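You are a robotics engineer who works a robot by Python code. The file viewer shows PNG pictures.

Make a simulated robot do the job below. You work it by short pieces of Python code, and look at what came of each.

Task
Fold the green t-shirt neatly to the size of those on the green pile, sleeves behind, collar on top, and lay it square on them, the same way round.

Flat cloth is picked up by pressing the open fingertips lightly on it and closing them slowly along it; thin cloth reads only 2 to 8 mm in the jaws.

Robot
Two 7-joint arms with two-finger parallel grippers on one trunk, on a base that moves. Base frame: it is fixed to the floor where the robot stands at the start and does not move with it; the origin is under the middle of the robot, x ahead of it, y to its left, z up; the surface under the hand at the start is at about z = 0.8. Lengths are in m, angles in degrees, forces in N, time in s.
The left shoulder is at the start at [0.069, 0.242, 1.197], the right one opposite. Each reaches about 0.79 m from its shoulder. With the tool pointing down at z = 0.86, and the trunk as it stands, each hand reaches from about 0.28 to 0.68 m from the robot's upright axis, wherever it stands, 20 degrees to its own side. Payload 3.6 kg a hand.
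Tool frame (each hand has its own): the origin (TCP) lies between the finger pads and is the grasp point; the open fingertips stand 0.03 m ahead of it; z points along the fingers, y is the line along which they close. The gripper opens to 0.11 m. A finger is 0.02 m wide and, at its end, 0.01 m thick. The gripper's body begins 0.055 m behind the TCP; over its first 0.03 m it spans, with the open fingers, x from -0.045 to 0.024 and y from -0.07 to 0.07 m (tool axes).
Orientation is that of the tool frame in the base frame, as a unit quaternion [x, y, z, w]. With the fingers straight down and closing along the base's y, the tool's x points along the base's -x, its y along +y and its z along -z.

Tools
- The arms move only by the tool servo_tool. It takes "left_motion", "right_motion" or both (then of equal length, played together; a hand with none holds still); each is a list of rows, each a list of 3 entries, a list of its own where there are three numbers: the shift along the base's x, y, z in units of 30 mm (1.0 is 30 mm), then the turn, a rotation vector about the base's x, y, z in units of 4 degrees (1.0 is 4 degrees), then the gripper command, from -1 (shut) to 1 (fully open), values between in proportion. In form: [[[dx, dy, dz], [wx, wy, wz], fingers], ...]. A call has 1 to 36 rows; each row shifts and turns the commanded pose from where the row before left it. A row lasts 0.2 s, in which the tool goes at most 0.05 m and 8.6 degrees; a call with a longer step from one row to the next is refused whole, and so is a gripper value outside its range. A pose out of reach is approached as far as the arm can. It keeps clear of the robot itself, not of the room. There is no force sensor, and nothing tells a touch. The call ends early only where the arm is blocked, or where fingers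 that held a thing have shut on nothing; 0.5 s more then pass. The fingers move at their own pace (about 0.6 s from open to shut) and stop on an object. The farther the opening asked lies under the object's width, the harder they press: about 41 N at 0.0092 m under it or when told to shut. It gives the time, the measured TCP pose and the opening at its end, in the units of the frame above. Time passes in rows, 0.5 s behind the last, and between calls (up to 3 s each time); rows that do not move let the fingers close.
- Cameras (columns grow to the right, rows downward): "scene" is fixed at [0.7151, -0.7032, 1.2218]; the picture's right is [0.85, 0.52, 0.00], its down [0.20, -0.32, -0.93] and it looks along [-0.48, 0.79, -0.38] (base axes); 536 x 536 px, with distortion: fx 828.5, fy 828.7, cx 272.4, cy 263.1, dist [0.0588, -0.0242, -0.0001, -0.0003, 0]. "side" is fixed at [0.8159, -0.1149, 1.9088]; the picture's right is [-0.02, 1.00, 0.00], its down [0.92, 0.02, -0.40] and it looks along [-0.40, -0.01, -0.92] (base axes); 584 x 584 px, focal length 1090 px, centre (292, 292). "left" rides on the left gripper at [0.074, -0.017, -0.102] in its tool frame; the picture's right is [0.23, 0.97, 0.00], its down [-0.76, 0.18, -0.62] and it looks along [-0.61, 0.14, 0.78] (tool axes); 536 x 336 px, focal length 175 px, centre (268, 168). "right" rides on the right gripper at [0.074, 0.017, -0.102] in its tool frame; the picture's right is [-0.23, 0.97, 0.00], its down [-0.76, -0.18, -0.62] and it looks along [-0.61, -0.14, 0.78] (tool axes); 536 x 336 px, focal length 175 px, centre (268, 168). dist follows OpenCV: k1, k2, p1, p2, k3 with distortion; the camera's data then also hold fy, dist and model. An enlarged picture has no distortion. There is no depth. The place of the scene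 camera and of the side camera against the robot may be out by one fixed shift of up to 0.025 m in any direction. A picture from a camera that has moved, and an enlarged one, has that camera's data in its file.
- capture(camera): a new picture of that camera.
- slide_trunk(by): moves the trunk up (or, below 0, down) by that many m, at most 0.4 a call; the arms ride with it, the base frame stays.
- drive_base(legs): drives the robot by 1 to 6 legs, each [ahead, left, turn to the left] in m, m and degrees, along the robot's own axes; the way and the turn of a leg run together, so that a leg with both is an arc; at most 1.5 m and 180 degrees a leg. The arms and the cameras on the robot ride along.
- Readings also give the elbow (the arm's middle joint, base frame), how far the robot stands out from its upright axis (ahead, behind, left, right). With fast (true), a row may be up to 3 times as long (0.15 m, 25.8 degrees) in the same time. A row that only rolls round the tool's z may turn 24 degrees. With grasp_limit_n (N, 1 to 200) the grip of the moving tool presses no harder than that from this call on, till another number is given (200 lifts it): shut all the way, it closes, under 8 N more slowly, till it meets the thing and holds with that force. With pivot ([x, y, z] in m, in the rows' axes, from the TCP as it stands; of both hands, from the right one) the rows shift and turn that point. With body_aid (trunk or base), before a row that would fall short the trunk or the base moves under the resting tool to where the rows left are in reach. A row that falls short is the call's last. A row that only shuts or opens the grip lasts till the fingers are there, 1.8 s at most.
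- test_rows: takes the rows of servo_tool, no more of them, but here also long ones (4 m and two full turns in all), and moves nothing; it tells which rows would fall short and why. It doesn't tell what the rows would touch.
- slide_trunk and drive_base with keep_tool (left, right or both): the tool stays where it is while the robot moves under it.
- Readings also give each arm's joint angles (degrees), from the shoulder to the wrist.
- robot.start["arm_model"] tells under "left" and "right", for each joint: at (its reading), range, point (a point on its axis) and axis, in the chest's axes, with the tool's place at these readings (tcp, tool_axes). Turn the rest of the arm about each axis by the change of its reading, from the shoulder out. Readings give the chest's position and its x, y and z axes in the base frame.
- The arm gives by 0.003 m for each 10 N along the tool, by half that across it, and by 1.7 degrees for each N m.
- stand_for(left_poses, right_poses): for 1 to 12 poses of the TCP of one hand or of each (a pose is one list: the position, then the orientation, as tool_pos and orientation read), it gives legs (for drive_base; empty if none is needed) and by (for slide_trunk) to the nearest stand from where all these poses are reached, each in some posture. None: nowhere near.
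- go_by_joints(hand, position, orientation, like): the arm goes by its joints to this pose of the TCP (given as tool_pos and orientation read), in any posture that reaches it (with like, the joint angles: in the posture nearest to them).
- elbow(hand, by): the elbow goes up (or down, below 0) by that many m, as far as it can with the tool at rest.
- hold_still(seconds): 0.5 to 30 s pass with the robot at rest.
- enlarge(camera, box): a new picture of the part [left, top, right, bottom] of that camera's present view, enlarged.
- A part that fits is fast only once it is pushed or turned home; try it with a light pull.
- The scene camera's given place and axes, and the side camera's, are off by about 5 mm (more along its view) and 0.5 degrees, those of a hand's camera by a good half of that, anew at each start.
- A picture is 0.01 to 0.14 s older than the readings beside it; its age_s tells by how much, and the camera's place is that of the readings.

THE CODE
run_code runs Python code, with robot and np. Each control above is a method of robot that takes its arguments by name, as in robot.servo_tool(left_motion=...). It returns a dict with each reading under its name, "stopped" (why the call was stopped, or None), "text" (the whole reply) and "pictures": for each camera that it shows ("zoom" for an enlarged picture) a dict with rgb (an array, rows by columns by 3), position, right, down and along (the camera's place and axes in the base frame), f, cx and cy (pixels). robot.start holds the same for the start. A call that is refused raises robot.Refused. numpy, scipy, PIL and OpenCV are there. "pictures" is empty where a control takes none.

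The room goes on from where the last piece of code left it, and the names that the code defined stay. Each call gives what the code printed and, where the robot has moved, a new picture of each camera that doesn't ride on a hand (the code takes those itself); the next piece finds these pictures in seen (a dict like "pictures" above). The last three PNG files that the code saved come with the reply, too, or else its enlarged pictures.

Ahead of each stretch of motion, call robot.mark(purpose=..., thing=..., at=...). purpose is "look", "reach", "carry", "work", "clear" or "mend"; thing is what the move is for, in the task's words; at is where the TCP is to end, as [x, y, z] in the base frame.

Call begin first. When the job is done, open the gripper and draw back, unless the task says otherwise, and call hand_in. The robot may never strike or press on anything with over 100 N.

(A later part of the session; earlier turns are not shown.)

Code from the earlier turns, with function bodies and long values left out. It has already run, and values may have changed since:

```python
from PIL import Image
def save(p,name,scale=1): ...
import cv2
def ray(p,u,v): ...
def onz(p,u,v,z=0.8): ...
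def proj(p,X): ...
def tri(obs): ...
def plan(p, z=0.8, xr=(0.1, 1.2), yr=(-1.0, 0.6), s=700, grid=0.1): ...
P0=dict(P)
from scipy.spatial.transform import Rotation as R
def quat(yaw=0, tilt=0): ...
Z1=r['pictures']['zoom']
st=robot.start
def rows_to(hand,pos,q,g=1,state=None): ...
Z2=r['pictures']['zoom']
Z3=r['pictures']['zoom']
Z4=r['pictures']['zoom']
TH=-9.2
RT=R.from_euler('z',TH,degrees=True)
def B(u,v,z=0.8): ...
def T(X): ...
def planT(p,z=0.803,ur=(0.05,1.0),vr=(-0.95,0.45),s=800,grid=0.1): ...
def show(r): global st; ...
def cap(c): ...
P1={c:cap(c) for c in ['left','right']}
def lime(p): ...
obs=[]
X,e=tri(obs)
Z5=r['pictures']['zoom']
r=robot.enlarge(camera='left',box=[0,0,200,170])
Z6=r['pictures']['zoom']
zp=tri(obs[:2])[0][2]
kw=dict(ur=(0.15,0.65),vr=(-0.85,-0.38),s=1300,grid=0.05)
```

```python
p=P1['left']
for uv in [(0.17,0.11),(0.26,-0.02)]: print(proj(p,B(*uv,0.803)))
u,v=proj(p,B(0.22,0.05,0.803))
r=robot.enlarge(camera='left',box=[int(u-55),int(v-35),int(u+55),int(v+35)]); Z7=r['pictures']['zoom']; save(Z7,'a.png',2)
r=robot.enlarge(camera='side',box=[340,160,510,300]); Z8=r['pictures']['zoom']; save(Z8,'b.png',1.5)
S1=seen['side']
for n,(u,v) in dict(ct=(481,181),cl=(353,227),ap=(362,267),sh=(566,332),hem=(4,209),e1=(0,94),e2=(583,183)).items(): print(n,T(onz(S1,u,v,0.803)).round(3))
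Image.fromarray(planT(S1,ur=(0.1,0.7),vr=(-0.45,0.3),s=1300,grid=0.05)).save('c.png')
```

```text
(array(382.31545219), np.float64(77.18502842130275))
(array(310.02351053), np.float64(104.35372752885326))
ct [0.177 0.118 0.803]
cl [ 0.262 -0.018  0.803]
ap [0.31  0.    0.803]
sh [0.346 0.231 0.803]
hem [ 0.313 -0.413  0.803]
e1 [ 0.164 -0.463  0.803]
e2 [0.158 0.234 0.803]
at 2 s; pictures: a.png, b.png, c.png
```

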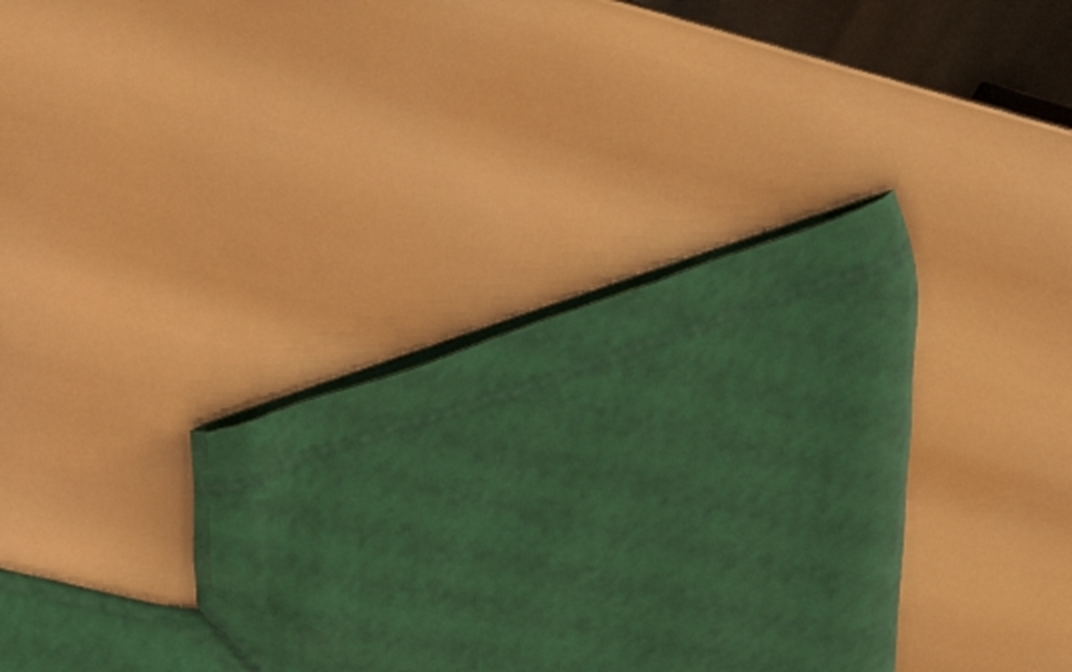

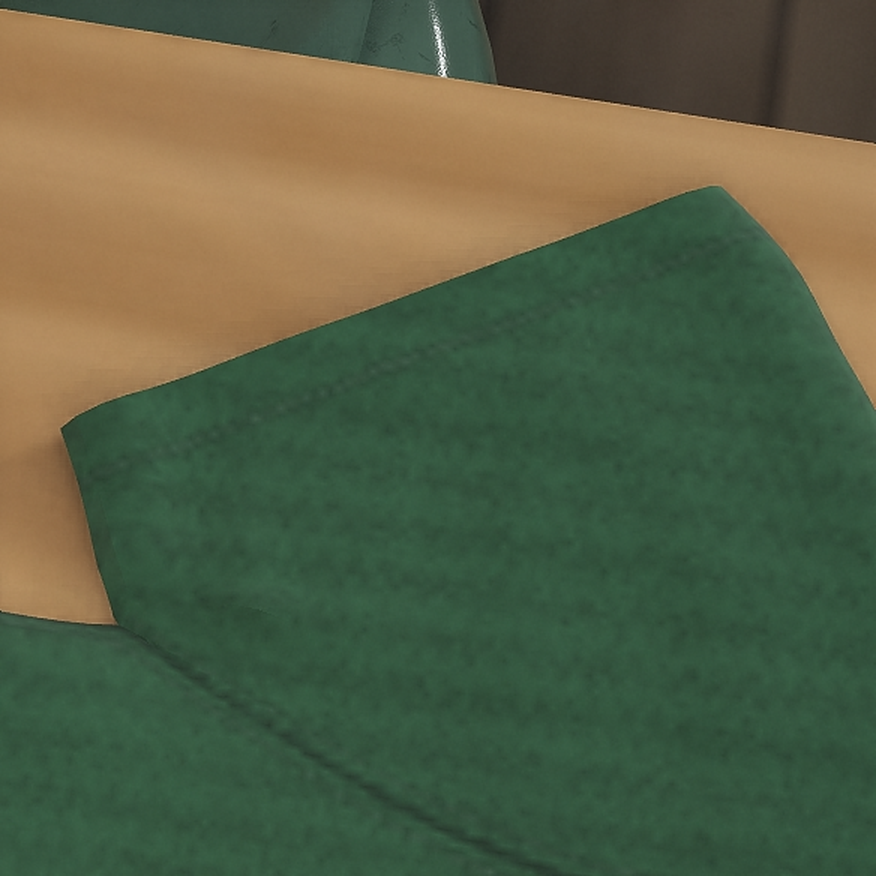

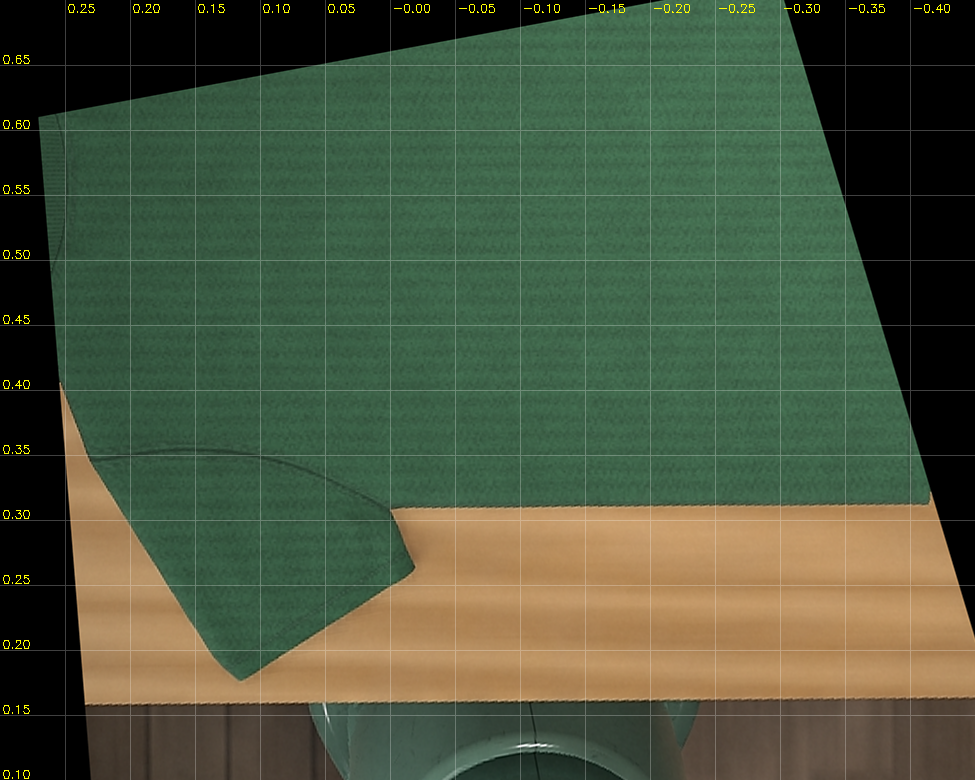

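```python
from scipy.spatial.transform import Slerp
from scipy.interpolate import PchipInterpolator
def rot(yaw=0,tilt=0,lean=0,side=0):
    # in table frame. tilt: about the closing line; lean: about table v (+ = fingers point away from robot); side: about table u (+ = fingers point to +v)
    return RT*R.from_euler('x',side,degrees=True)*R.from_euler('y',-lean,degrees=True)*R.from_euler('z',yaw,degrees=True)*R.from_euler('y',-tilt,degrees=True)*R.from_quat([0,1,0,0])
CMD={}
def sync(r=None):
    r=r or st
    for h in ['left','right']:
        old=CMD.get(h,(0,0,0.11))
        CMD[h]=(np.array(r[h+'_tool_pos']),R.from_quat(r[h+'_orientation']),old[2])
def tipT(pos,ro): return T(pos+ro.apply([0,0,0.03]))
def tcp(F,ro): return B(*F)-ro.apply([0,0,0.03])
def path(h,keys,start=None,ease=True):
    # keys: list of (row index, tip position in table frame, rotation, opening)
    p0,r0,w0=start or CMD[h]
    ts=[0]+[k[0] for k in keys]; Fs=[tipT(p0,r0)]+[np.array(k[1],float) for k in keys]
    rs=R.concatenate([r0]+[k[2] for k in keys]); ws=[w0]+[k[3] for k in keys]
    n=ts[-1]; t=np.arange(1,n+1,dtype=float)
    if ease: t=n*(t/n-0.55*np.sin(2*np.pi*t/n)/(2*np.pi))
    t=np.clip(t,0,n)
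    F=PchipInterpolator(ts,np.array(Fs))(t); ro=Slerp(ts,rs)(t); w=np.interp(t,ts,ws)
    return [(tcp(F[i],ro[i]),ro[i],w[i]) for i in range(n)]
def torows(h,ps,start=None):
    p0,r0,_=start or CMD[h]; rows=[]
    for p,ro,w in ps:
        rows.append([[float(a) for a in (p-p0)/0.03],[float(a) for a in (ro*r0.inv()).as_rotvec(degrees=True)/4],float(np.clip(w/0.055-1,-1,1))]); p0,r0=p,ro
    return rows
def mx(rows): return round(max(np.linalg.norm(r[0]) for r in rows)*0.03,4),round(max(np.linalg.norm(r[1]) for r in rows)*4,1)
def test(L=None,Rr=None):
    kw={}
    if L: kw['left_motion']=torows('left',L)
    if Rr: kw['right_motion']=torows('right',Rr)
    r=robot.test_rows(**kw); print('TEST',[mx(v) for v in kw.values()],r['text'][:700]); return r['every row is in reach']
def go(L=None,Rr=None,**k):
    kw={}
    if L: kw['left_motion']=torows('left',L)
    if Rr: kw['right_motion']=torows('right',Rr)
    r=robot.servo_tool(**kw,**k)
    if L: CMD['left']=L[-1]
    if Rr: CMD['right']=Rr[-1]
    show(r)
    for h in ['left','right']:
        ro=R.from_quat(r[h+'_orientation'])
        print(h,'tip',tipT(np.array(r[h+'_tool_pos']),ro).round(4),'err mm',(T(np.array(r[h+'_tool_pos'])-CMD[h][0])*1000).round(1),'deg',round(np.degrees((ro*CMD[h][1].inv()).magnitude()),1))
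    if r['stopped']: print(r['text'][:600])
    return r
sync()
def K(F,ro,w=0.0): return (tcp(F,ro),ro,w)
for D in [0.20,0.23]:
    f=0.422-D
    L=[K((0.205,0.10,0.86),rot(32,15)),K((0.205,0.10,0.80),rot(32,15)),K((0.215-D,0.08,0.84),rot(32,0)),K((f-0.12,0.08,0.95),rot(20,0)),K((f,0.08,1.0),rot(0,0)),K((f+0.14,0.08,0.94),rot(-20,-15)),K((f+0.2,0.08,0.82),rot(-30,-10))]
    Rr=[K((0.33,-0.40,0.86),rot(-45)),K((0.33,-0.40,0.80),rot(-45)),K((0.34-D,-0.385,0.83),rot(-45)),K((f-0.05,-0.385,0.86),rot(-60)),K((f,-0.385,0.88),rot(-80)),K((f+0.06,-0.385,0.86),rot(-100,lean=-20)),K((f+0.08,-0.385,0.82),rot(-110,lean=-35))]
    test(L,Rr)
```

```text
TEST [(np.float64(0.3224), np.float64(35.2)), (np.float64(0.3196), np.float64(44.7))] left hand would fall short: row 3, 4, 5 (row 3: joint 4 at its end (1 is at the shoulder); short by 0.067 m and 5.0 degrees; another posture of the arm reaches the last pose; with body_aid the robot looks for a place from which the rows are in reach)
Traceback (most recent call last):
  File "code9", line 55, in <module>
    test(L,Rr)
    ~~~~^^^^^^
  File "code9", line 35, in test
    r=robot.test_rows(**kw); print('TEST',[mx(v) for v in kw.values()],r['text'][:700]); return r['every row is in reach']
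                                                                                                ~^^^^^^^^^^^^^^^^^^^^^^^^^
KeyError: 'every row is in reach'
at 2 s; pictures: scene, side
```

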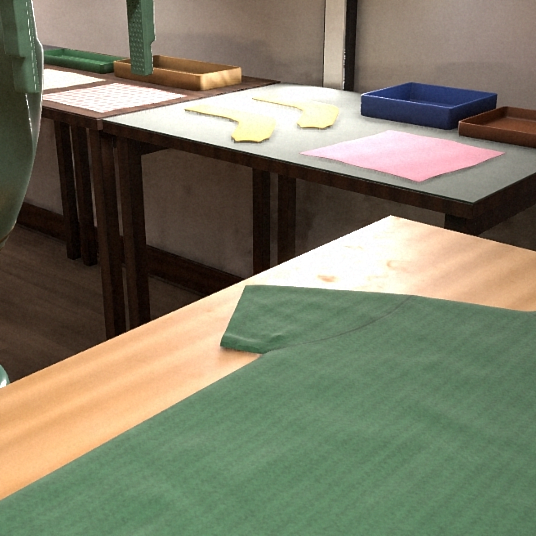

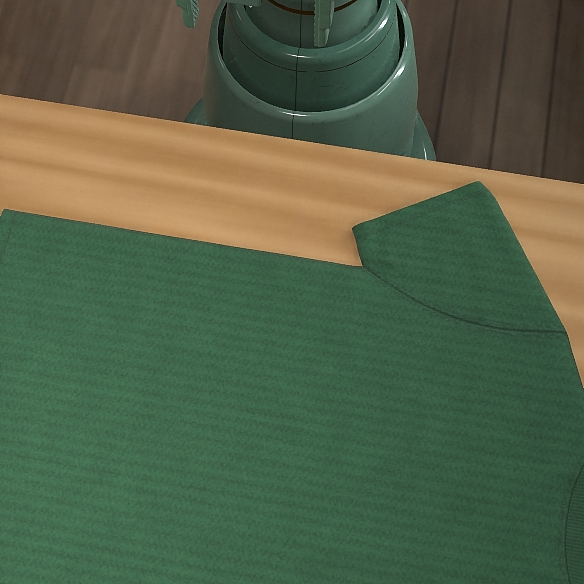

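```python
def test(L=None,Rr=None):
    kw={}
    if L: kw['left_motion']=torows('left',L)
    if Rr: kw['right_motion']=torows('right',Rr)
    r=robot.test_rows(**kw); print('TEST',[tuple(map(float,mx(v))) for v in kw.values()],r['text'][:700]); return 'every row is in reach' in r['text']
for D,ln in [(0.22,-25),(0.22,-35),(0.23,-35)]:
    f=0.422-D
    L=[K((0.205,0.10,0.86),rot(32,10)),K((0.205,0.10,0.80),rot(32,10)),K((0.215-D,0.08,0.84),rot(25,0,ln)),K((f-0.16,0.08,0.92),rot(20,0,ln)),K((f-0.1,0.08,0.97),rot(15,0,ln)),K((f,0.08,1.0),rot(0,0,ln)),K((f+0.14,0.08,0.94),rot(-20,0,-25)),K((f+0.2,0.08,0.82),rot(-30,-10))]
    Rr=[K((0.33,-0.40,0.86),rot(-45)),K((0.33,-0.40,0.80),rot(-45)),K((0.34-D,-0.385,0.83),rot(-45)),K((f-0.07,-0.385,0.85),rot(-55)),K((f-0.05,-0.385,0.86),rot(-60)),K((f,-0.385,0.88),rot(-80)),K((f+0.06,-0.385,0.86),rot(-100,lean=-20)),K((f+0.08,-0.385,0.82),rot(-110,lean=-35))]
    test(L,Rr)
```

```text
TEST [(0.3228, 34.8), (0.3196, 44.7)] every row is in reach
TEST [(0.3228, 44.6), (0.3196, 44.7)] left hand would fall short: row 6, 7 (row 6: joint 5 at its end (1 is at the shoulder); short by 0.039 m and 6.0 degrees; another posture of the arm reaches the last pose; with body_aid the robot looks for a place from which the rows are in reach)
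TEST [(0.3228, 44.6), (0.3196, 44.7)] left hand would fall short: row 6, 7 (row 6: joint 5 at its end (1 is at the shoulder); short by 0.033 m and 5.0 degrees; another posture of the arm reaches the last pose; with body_aid the robot looks for a place from which the rows are in reach)
at 2 s; pictures: scene, side
```

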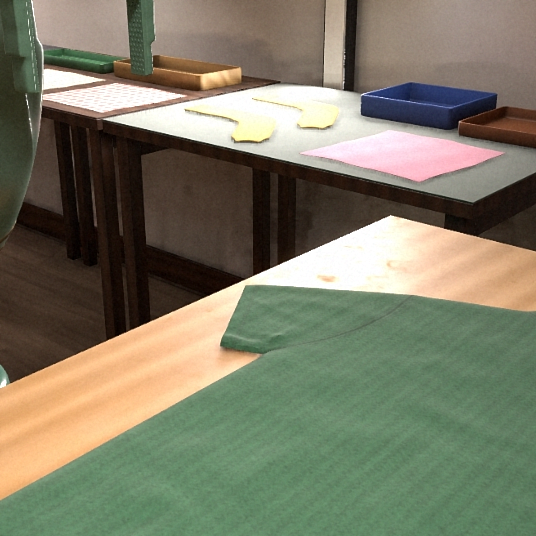

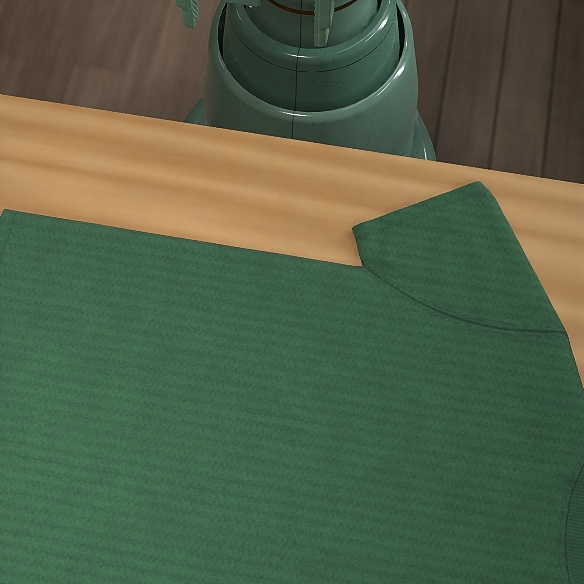

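```python
W0=0.038
L=path('left',[(7,(0.207,0.06,0.90),rot(26,8),0.05),(11,(0.204,0.10,0.83),rot(32,10),W0)])
Rr=path('right',[(7,(0.305,-0.41,0.91),rot(-36),0.05),(11,(0.332,-0.397,0.83),rot(-45),W0)])
if test(L,Rr):
    robot.mark(purpose='reach',thing='green t-shirt: near sleeve and hem corner',at=list(L[-1][0]))
    r=go(L,Rr)
    P2={c:cap(c) for c in ['left','right']}
    save(P2['left'],'a.png',2); save(P2['right'],'b.png',2)
    Image.fromarray(np.hstack([planT(P2['left'],ur=(0.12,0.32),vr=(-0.02,0.2),s=2600,grid=0.02),planT(P2['right'],ur=(0.25,0.45),vr=(-0.5,-0.28),s=2600,grid=0.02)])).save('c.png')
```

```text
TEST [(0.0534, 6.0), (0.0529, 7.9)] every row is in reach
Traceback (most recent call last):
  File "code11", line 7, in <module>
    r=go(L,Rr)
  File "code9", line 40, in go
    r=robot.servo_tool(**kw,**k)
Refused: row 4 steps farther than a row can; nothing moved
at 2 s; pictures: scene, side
```

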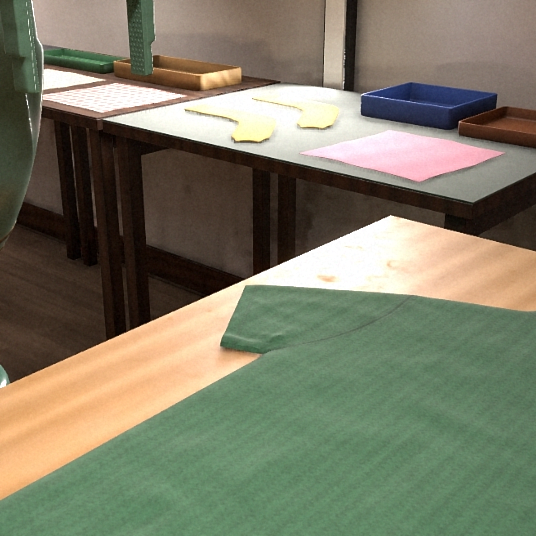

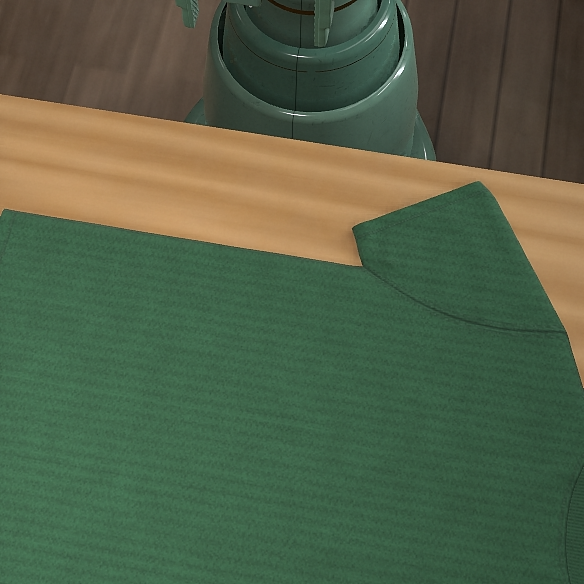

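```python
L=path('left',[(9,(0.207,0.06,0.90),rot(26,8),0.05),(13,(0.204,0.10,0.83),rot(32,10),W0)])
Rr=path('right',[(9,(0.305,-0.41,0.91),rot(-36),0.05),(13,(0.332,-0.397,0.83),rot(-45),W0)])
if test(L,Rr):
    robot.mark(purpose='reach',thing='green t-shirt: near sleeve and hem corner',at=list(L[-1][0]))
    r=go(L,Rr)
    P2={c:cap(c) for c in ['left','right']}
    save(P2['left'],'a.png',2); save(P2['right'],'b.png',2)
    Image.fromarray(np.hstack([planT(P2['left'],ur=(0.12,0.32),vr=(-0.02,0.2),s=2600,grid=0.02),planT(P2['right'],ur=(0.25,0.45),vr=(-0.5,-0.28),s=2600,grid=0.02)])).save('c.png')
```

```text
TEST [(0.0428, 4.6), (0.0425, 6.1)] every row is in reach
t 5.4 stopped None base [-0.2139, -0.1172, -9.0] baseT [-0.192 -0.15 ] trunk [-0.313, 0.45]
left T [0.1985 0.0968 0.8597] w 0.0382 elb [0.07 0.33 1.14] j [83.3, 55.3, -104.6, 124.4, 84.7, -91.2, 134.6]
right T [ 0.3306 -0.3981  0.8603] w 0.0382 elb [ 0.14 -0.56  1.2 ] j [102.4, 36.5, -125.5, 86.5, 115.1, -67.5, 110.6]
left tip [0.2028 0.0996 0.8301] err mm [-1.1 -0.5  0.2] deg 0.4
right tip [ 0.3306 -0.398   0.8303] err mm [-1.4 -1.1  0.3] deg 0.1
at 5 s; pictures: scene, side, a.png, b.png, c.png
```

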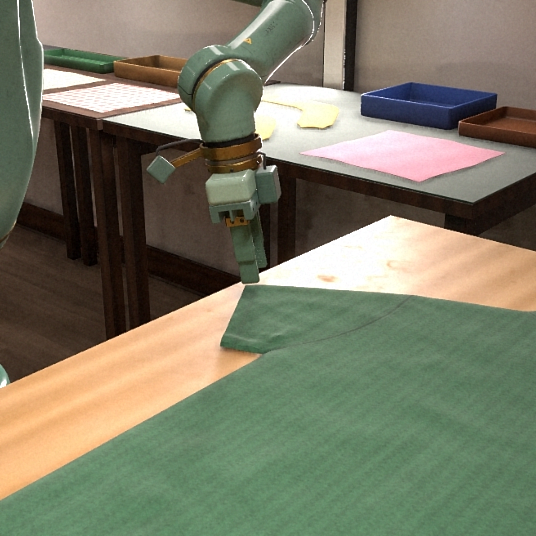

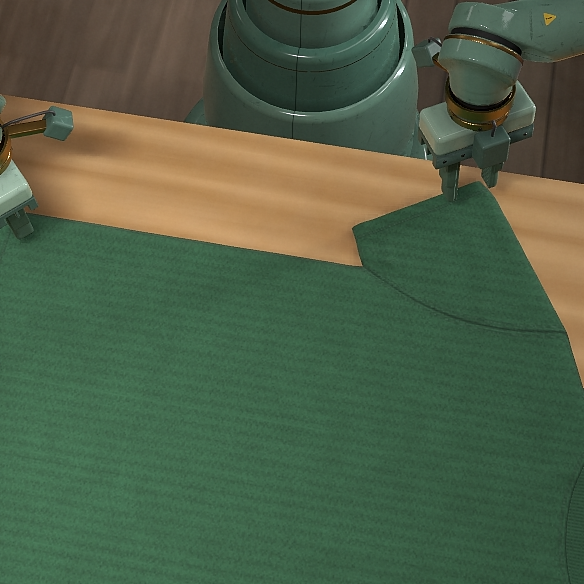

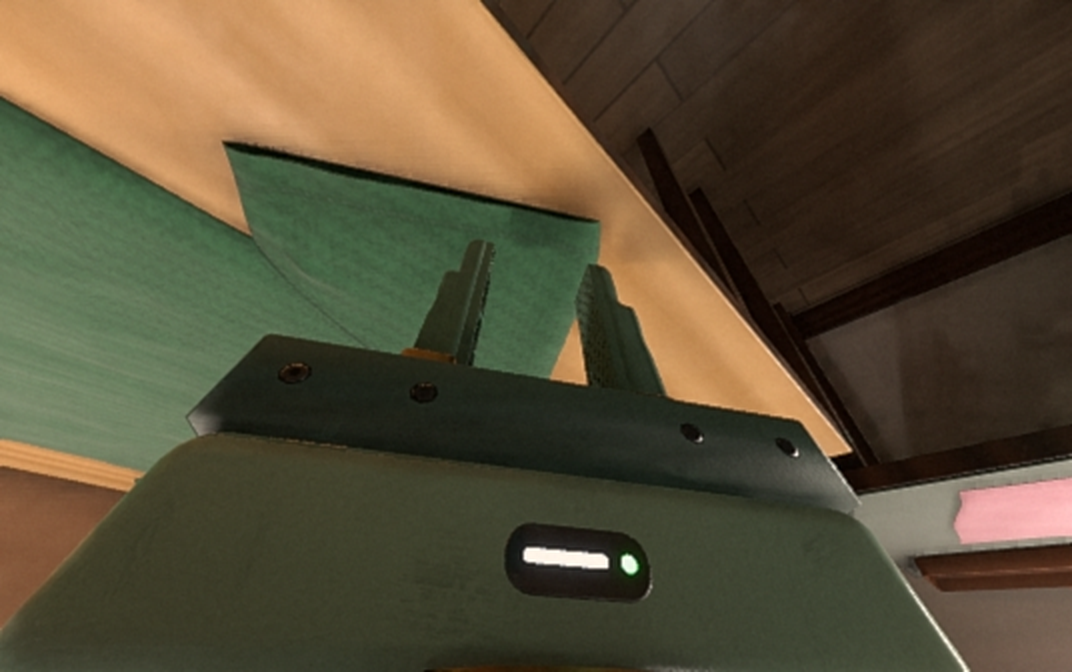

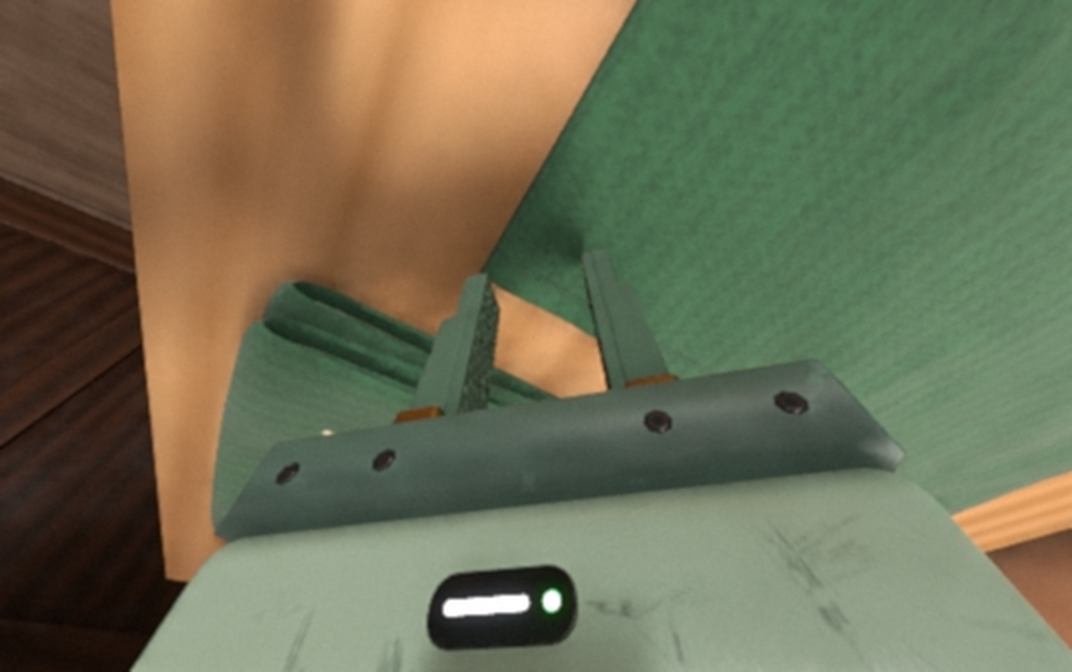

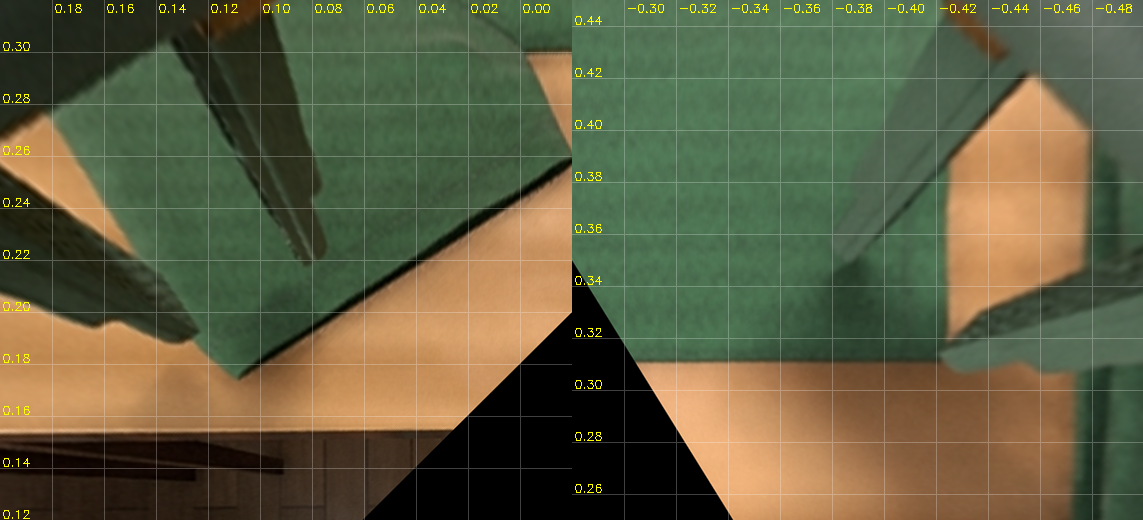

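```python
FL=np.array([0.206,0.094,0.80]); FR=np.array([0.334,-0.401,0.80])
L=path('left',[(2,FL+[0,0,0.011],rot(32,10),W0),(5,FL+[0,0,0.001],rot(32,10),W0)],ease=False)
Rr=path('right',[(2,FR+[0,0,0.011],rot(-45),W0),(5,FR+[0,0,0.0],rot(-45),W0)],ease=False)
robot.mark(purpose='reach',thing='green t-shirt: near sleeve and hem corner',at=list(L[-1][0]))
r=go(L,Rr)
def zoomtips(name='a.png'):
    ims=[]
    for c in ['left','right']:
        z=robot.enlarge(camera=c,box=[188,80,348,190])['pictures']['zoom']; ims.append(z['rgb'])
    Image.fromarray(np.hstack(ims)).save(name)
zoomtips()
z=robot.enlarge(camera='scene',box=[205,240,305,340])['pictures']['zoom']; save(z,'b.png')
```

```text
t 6.8 stopped None base [-0.2139, -0.1172, -9.0] baseT [-0.192 -0.15 ] trunk [-0.313, 0.45]
left T [0.2007 0.0907 0.8334] w 0.0378 elb [0.07 0.32 1.13] j [79.7, 52.6, -105.1, 120.8, 80.5, -88.8, 134.4]
right T [ 0.333  -0.4018  0.8329] w 0.0382 elb [ 0.14 -0.55  1.18] j [98.2, 35.3, -125.0, 82.5, 113.1, -65.0, 108.3]
left tip [0.2051 0.0936 0.8039] err mm [-0.9 -0.6  2.9] deg 0.5
right tip [ 0.3332 -0.4018  0.8029] err mm [-1.  -0.8  2.9] deg 0.3
at 7 s; pictures: scene, side, a.png, b.png
```

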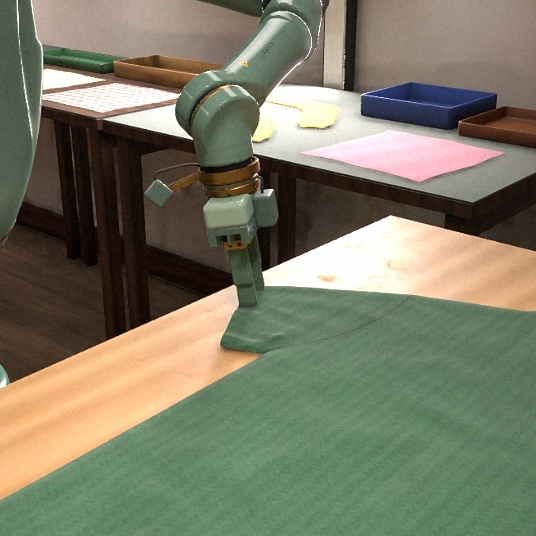

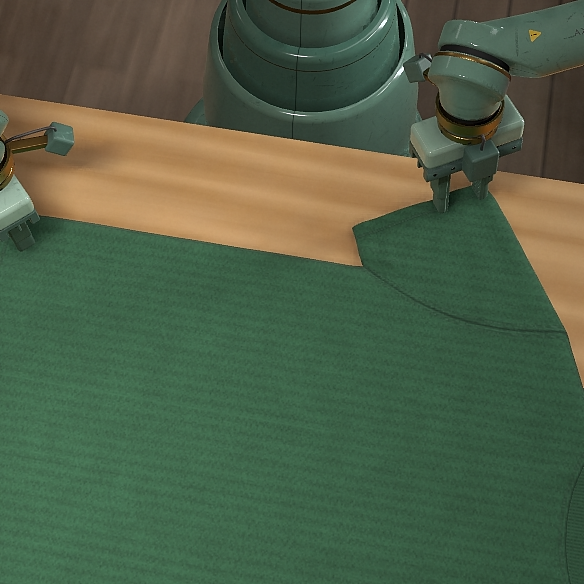

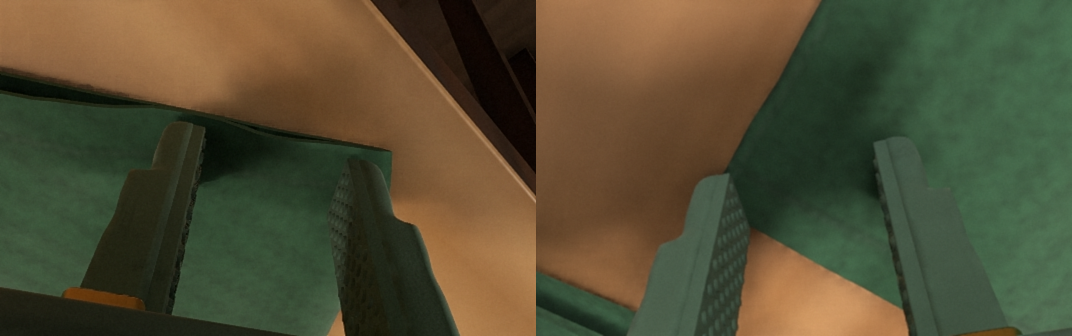

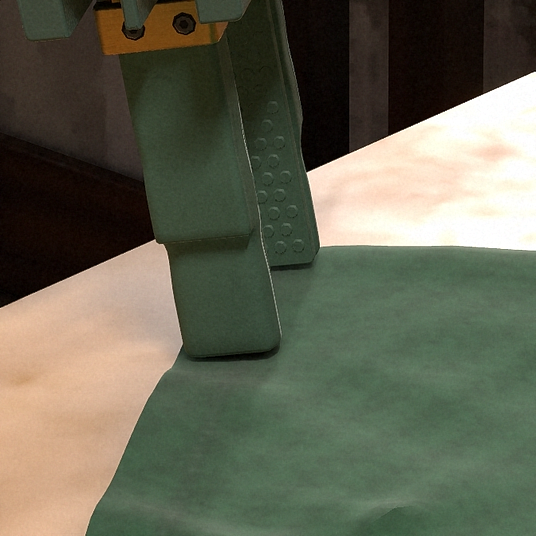

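```python
def pinch(h,shift,w0,dz=0.0005,step=0.005):
    p,ro,_=CMD[h]; ws=list(np.arange(w0-step,0.0125,-step))+[0.0,0.0]; out=[]
    for w in ws:
        s=(w0-max(w,0.004))/(w0-0.004)
        out.append((p+B(shift[0],shift[1],dz)*s,ro,w))
    return out
L=pinch('left',np.array([0.53,-0.85])*0.011,W0); Rr=pinch('right',np.array([0.707,0.707])*0.008,W0)
robot.mark(purpose='reach',thing='green t-shirt: near sleeve and hem corner',at=list(L[-1][0]))
r=go(L,Rr)
zoomtips()
z=robot.enlarge(camera='scene',box=[205,240,305,340])['pictures']['zoom']; save(z,'b.png')
```

```text
t 8.4 stopped None base [-0.2139, -0.1172, -9.0] baseT [-0.192 -0.15 ] trunk [-0.313, 0.45]
left T [0.2059 0.0812 0.8336] w 0.0043 elb [0.08 0.31 1.12] j [79.9, 50.6, -104.8, 119.8, 81.1, -89.6, 135.8]
right T [ 0.3383 -0.3964  0.8329] w 0.0029 elb [ 0.15 -0.55  1.18] j [97.9, 33.9, -124.7, 80.8, 114.0, -65.8, 108.2]
left tip [0.2103 0.0841 0.8041] err mm [-1.5 -0.7  2.6] deg 0.4
right tip [ 0.3384 -0.3965  0.8029] err mm [-1.3 -1.1  2.4] deg 0.3
at 9 s; pictures: scene, side, a.png, b.png
```

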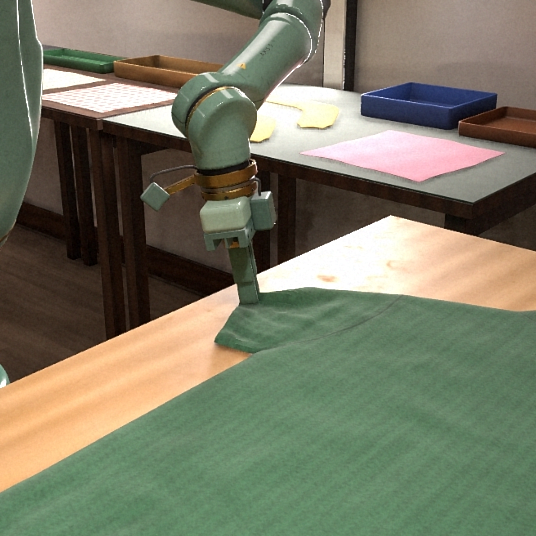

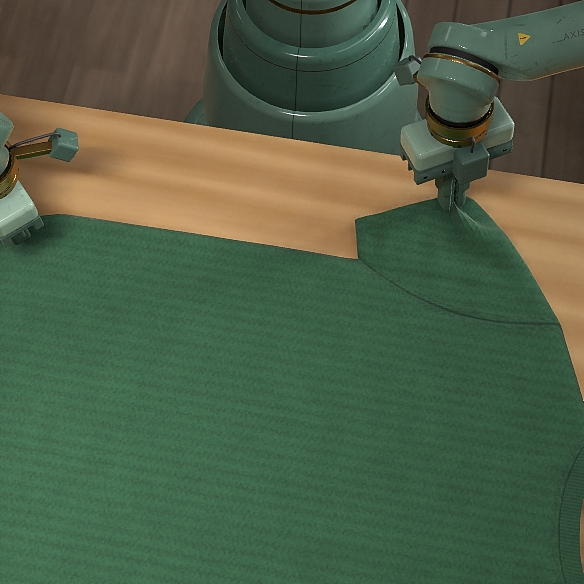

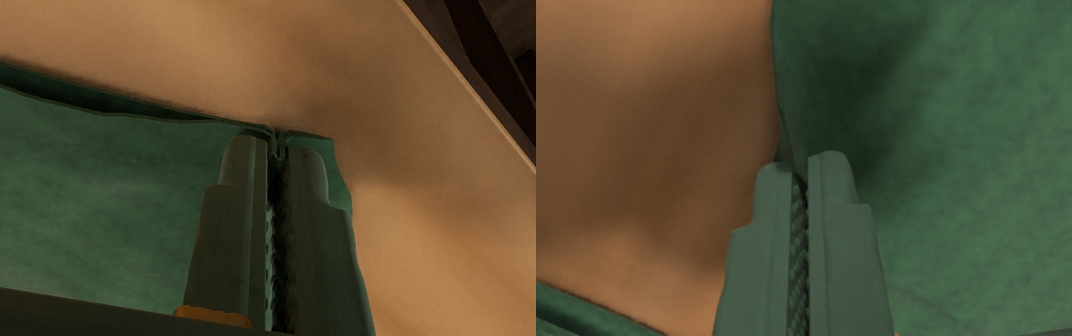

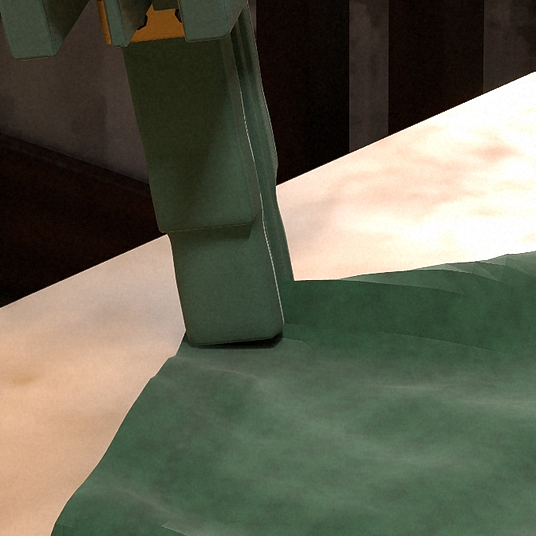

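```python
a=tipT(*CMD['left'][:2]); b=tipT(*CMD['right'][:2]); print(a,b)
D=0.208
L=path('left',[(3,(a[0]-0.015,a[1],0.822),rot(32,10),0),(16,(a[0]-D,a[1],0.835),rot(25,0,-25),0)])
Rr=path('right',[(3,(b[0]-0.015,b[1],0.818),rot(-45),0),(16,(b[0]-D-0.004,b[1],0.828),rot(-50),0)])
if test(L,Rr):
    robot.mark(purpose='work',thing='green t-shirt: draw it nearer',at=list(L[-1][0]))
    r=go(L,Rr)
    P3={c:cap(c) for c in ['left','right','side']}
    save(P3['left'],'a.png',2); save(P3['right'],'b.png',2)
    Image.fromarray(planT(P3['side'],ur=(0.0,0.75),vr=(-0.45,0.32),s=1200,grid=0.05)).save('c.png')
```

```text
[0.21183 0.08465 0.8015 ] [ 0.339656 -0.395344  0.8005  ]
TEST [(0.0211, 4.1), (0.0235, 0.6)] every row is in reach
t 12.5 stopped None base [-0.2139, -0.1172, -9.0] baseT [-0.192 -0.15 ] trunk [-0.313, 0.45]
left T [0.0159 0.0837 0.8635] w 0.004 elb [0.04 0.35 1.13] j [79.7, 60.6, -110.1, 137.3, 109.8, -93.4, 129.9]
right T [ 0.1263 -0.3968  0.8583] w 0.0029 elb [ 0.06 -0.65  1.18] j [96.7, 59.2, -123.8, 133.6, 86.0, -77.8, 152.1]
left tip [0.0032 0.0838 0.8363] err mm [-0.6 -0.9  1.3] deg 0.2
right tip [ 0.1263 -0.3968  0.8283] err mm [-1.4 -1.5  0.3] deg 0.3
at 13 s; pictures: scene, side, a.png, b.png, c.png
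```

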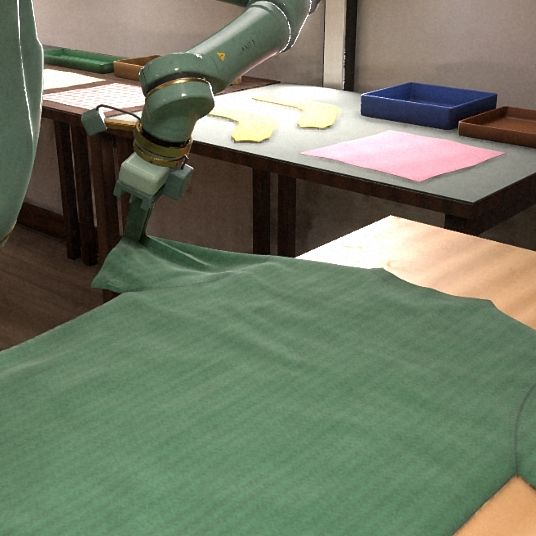

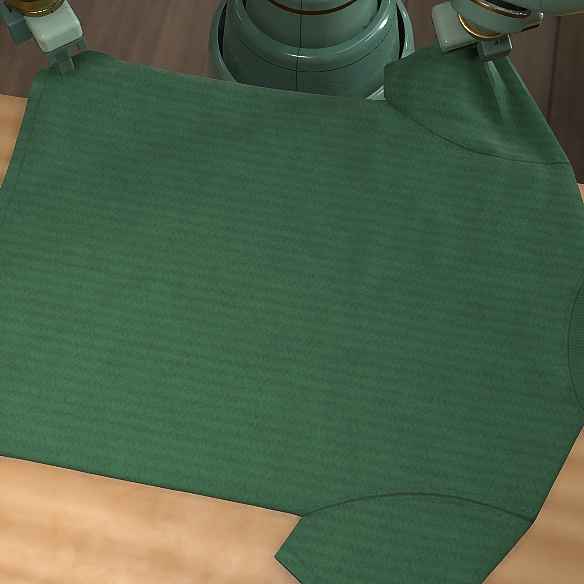

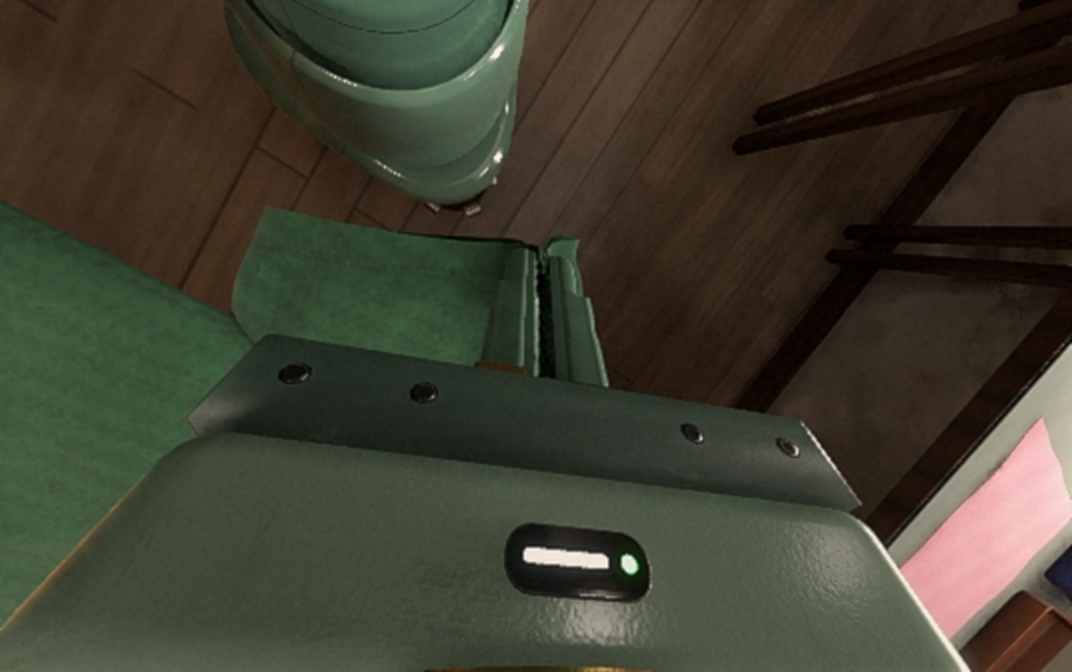

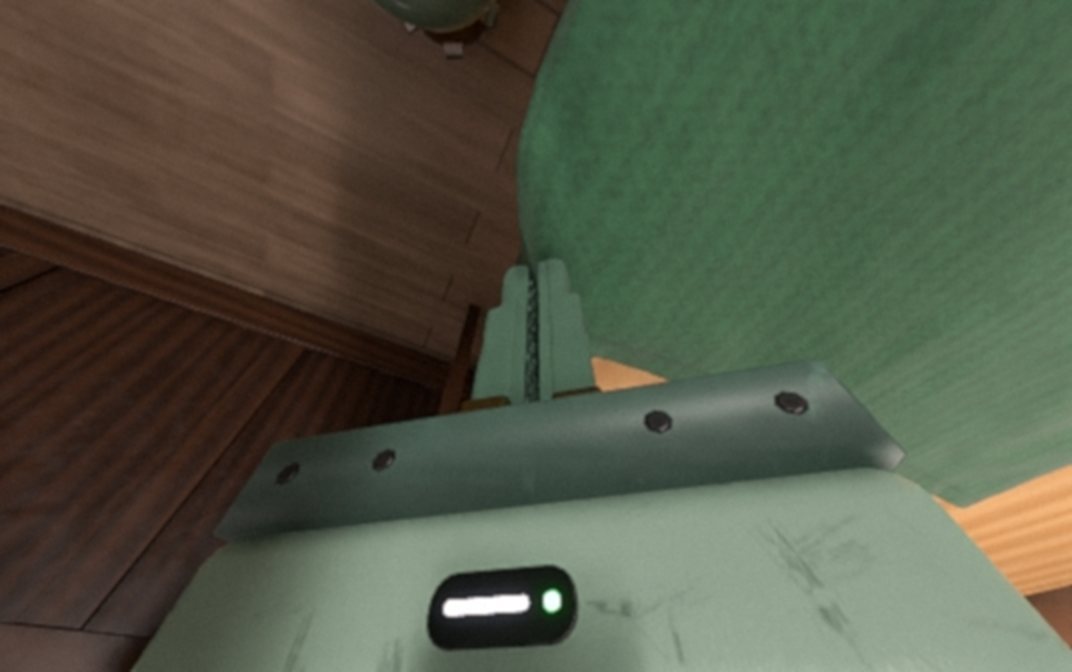

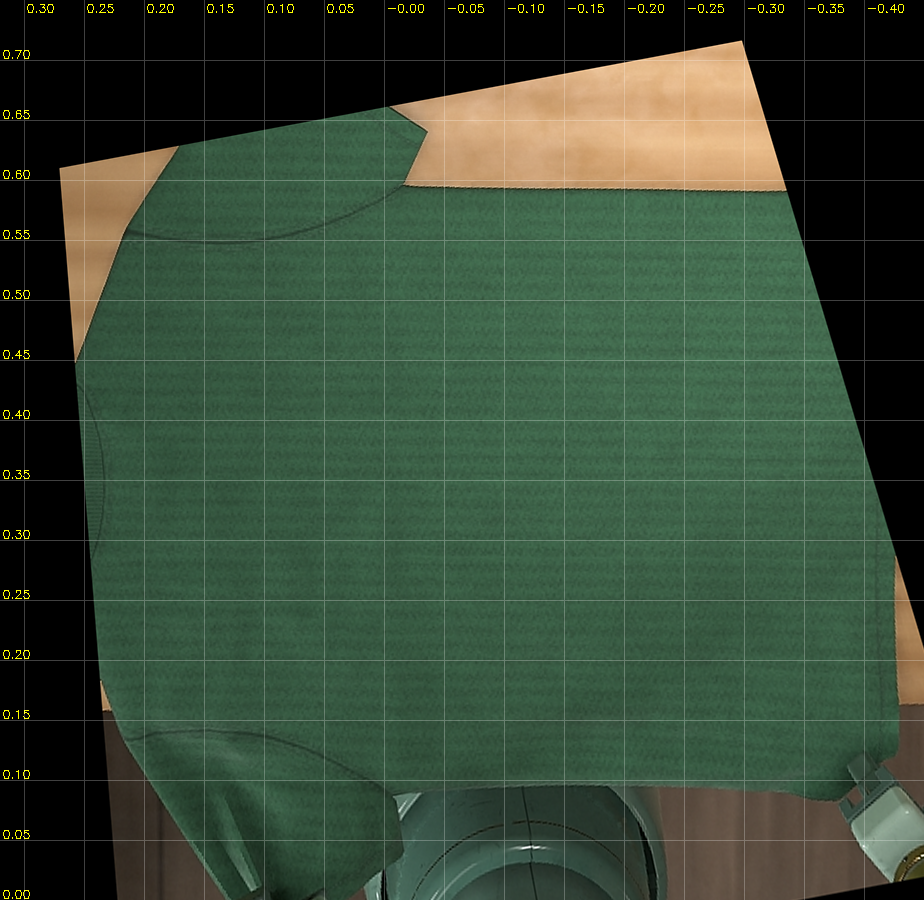

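```python
vl=0.083; vr=-0.397
L=path('left',[(4,(0.05,vl,0.915),rot(18,0,-25),0),(7,(0.12,vl,0.968),rot(10,0,-25),0),(10,(0.211,vl,0.988),rot(0,0,-25),0),(13,(0.295,vl,0.96),rot(-10,0,-25),0),(16,(0.352,vl,0.90),rot(-20,0,-24),0),(20,(0.380,vl,0.835),rot(-28,0,-20),0)])
Rr=path('right',[(4,(0.148,vr,0.856),rot(-60),0),(7,(0.175,vr,0.873),rot(-72),0),(10,(0.208,vr,0.88),rot(-85),0),(13,(0.238,vr,0.871),rot(-96,lean=-10),0),(16,(0.256,vr,0.852),rot(-106,lean=-20),0),(20,(0.266,vr,0.828),rot(-115,lean=-30),0)])
if test(L,Rr):
    robot.mark(purpose='work',thing='green t-shirt: fold the near side in',at=list(L[-1][0]))
    r=go(L,Rr)
    P4={c:cap(c) for c in ['left','right','side']}
    save(P4['left'],'a.png',2); save(P4['right'],'b.png',2)
    Image.fromarray(planT(P4['side'],0.808,ur=(0.1,0.75),vr=(-0.45,0.32),s=1300,grid=0.05)).save('c.png')
```

```text
TEST [(0.0483, 5.1), (0.0195, 7.6)] every row is in reach
t 17.7 stopped None base [-0.2139, -0.1172, -9.0] baseT [-0.192 -0.15 ] trunk [-0.313, 0.45]
left T [0.3892 0.0823 0.8632] w 0.004 elb [0.18 0.12 1.11] j [81.9, 10.7, -85.4, 24.5, 126.3, -118.1, 25.6]
right T [ 0.2804 -0.3975  0.8545] w 0.0025 elb [ 0.16 -0.51  1.18] j [99.1, 26.7, -130.9, 68.5, 153.9, -94.6, 171.5]
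left tip [0.3789 0.0824 0.835 ] err mm [-1.1 -0.7  0. ] deg 0.3
right tip [ 0.2654 -0.3976  0.8285] err mm [-0.6 -0.5  0.5] deg 0.4
at 18 s; pictures: scene, side, a.png, b.png, c.png
```

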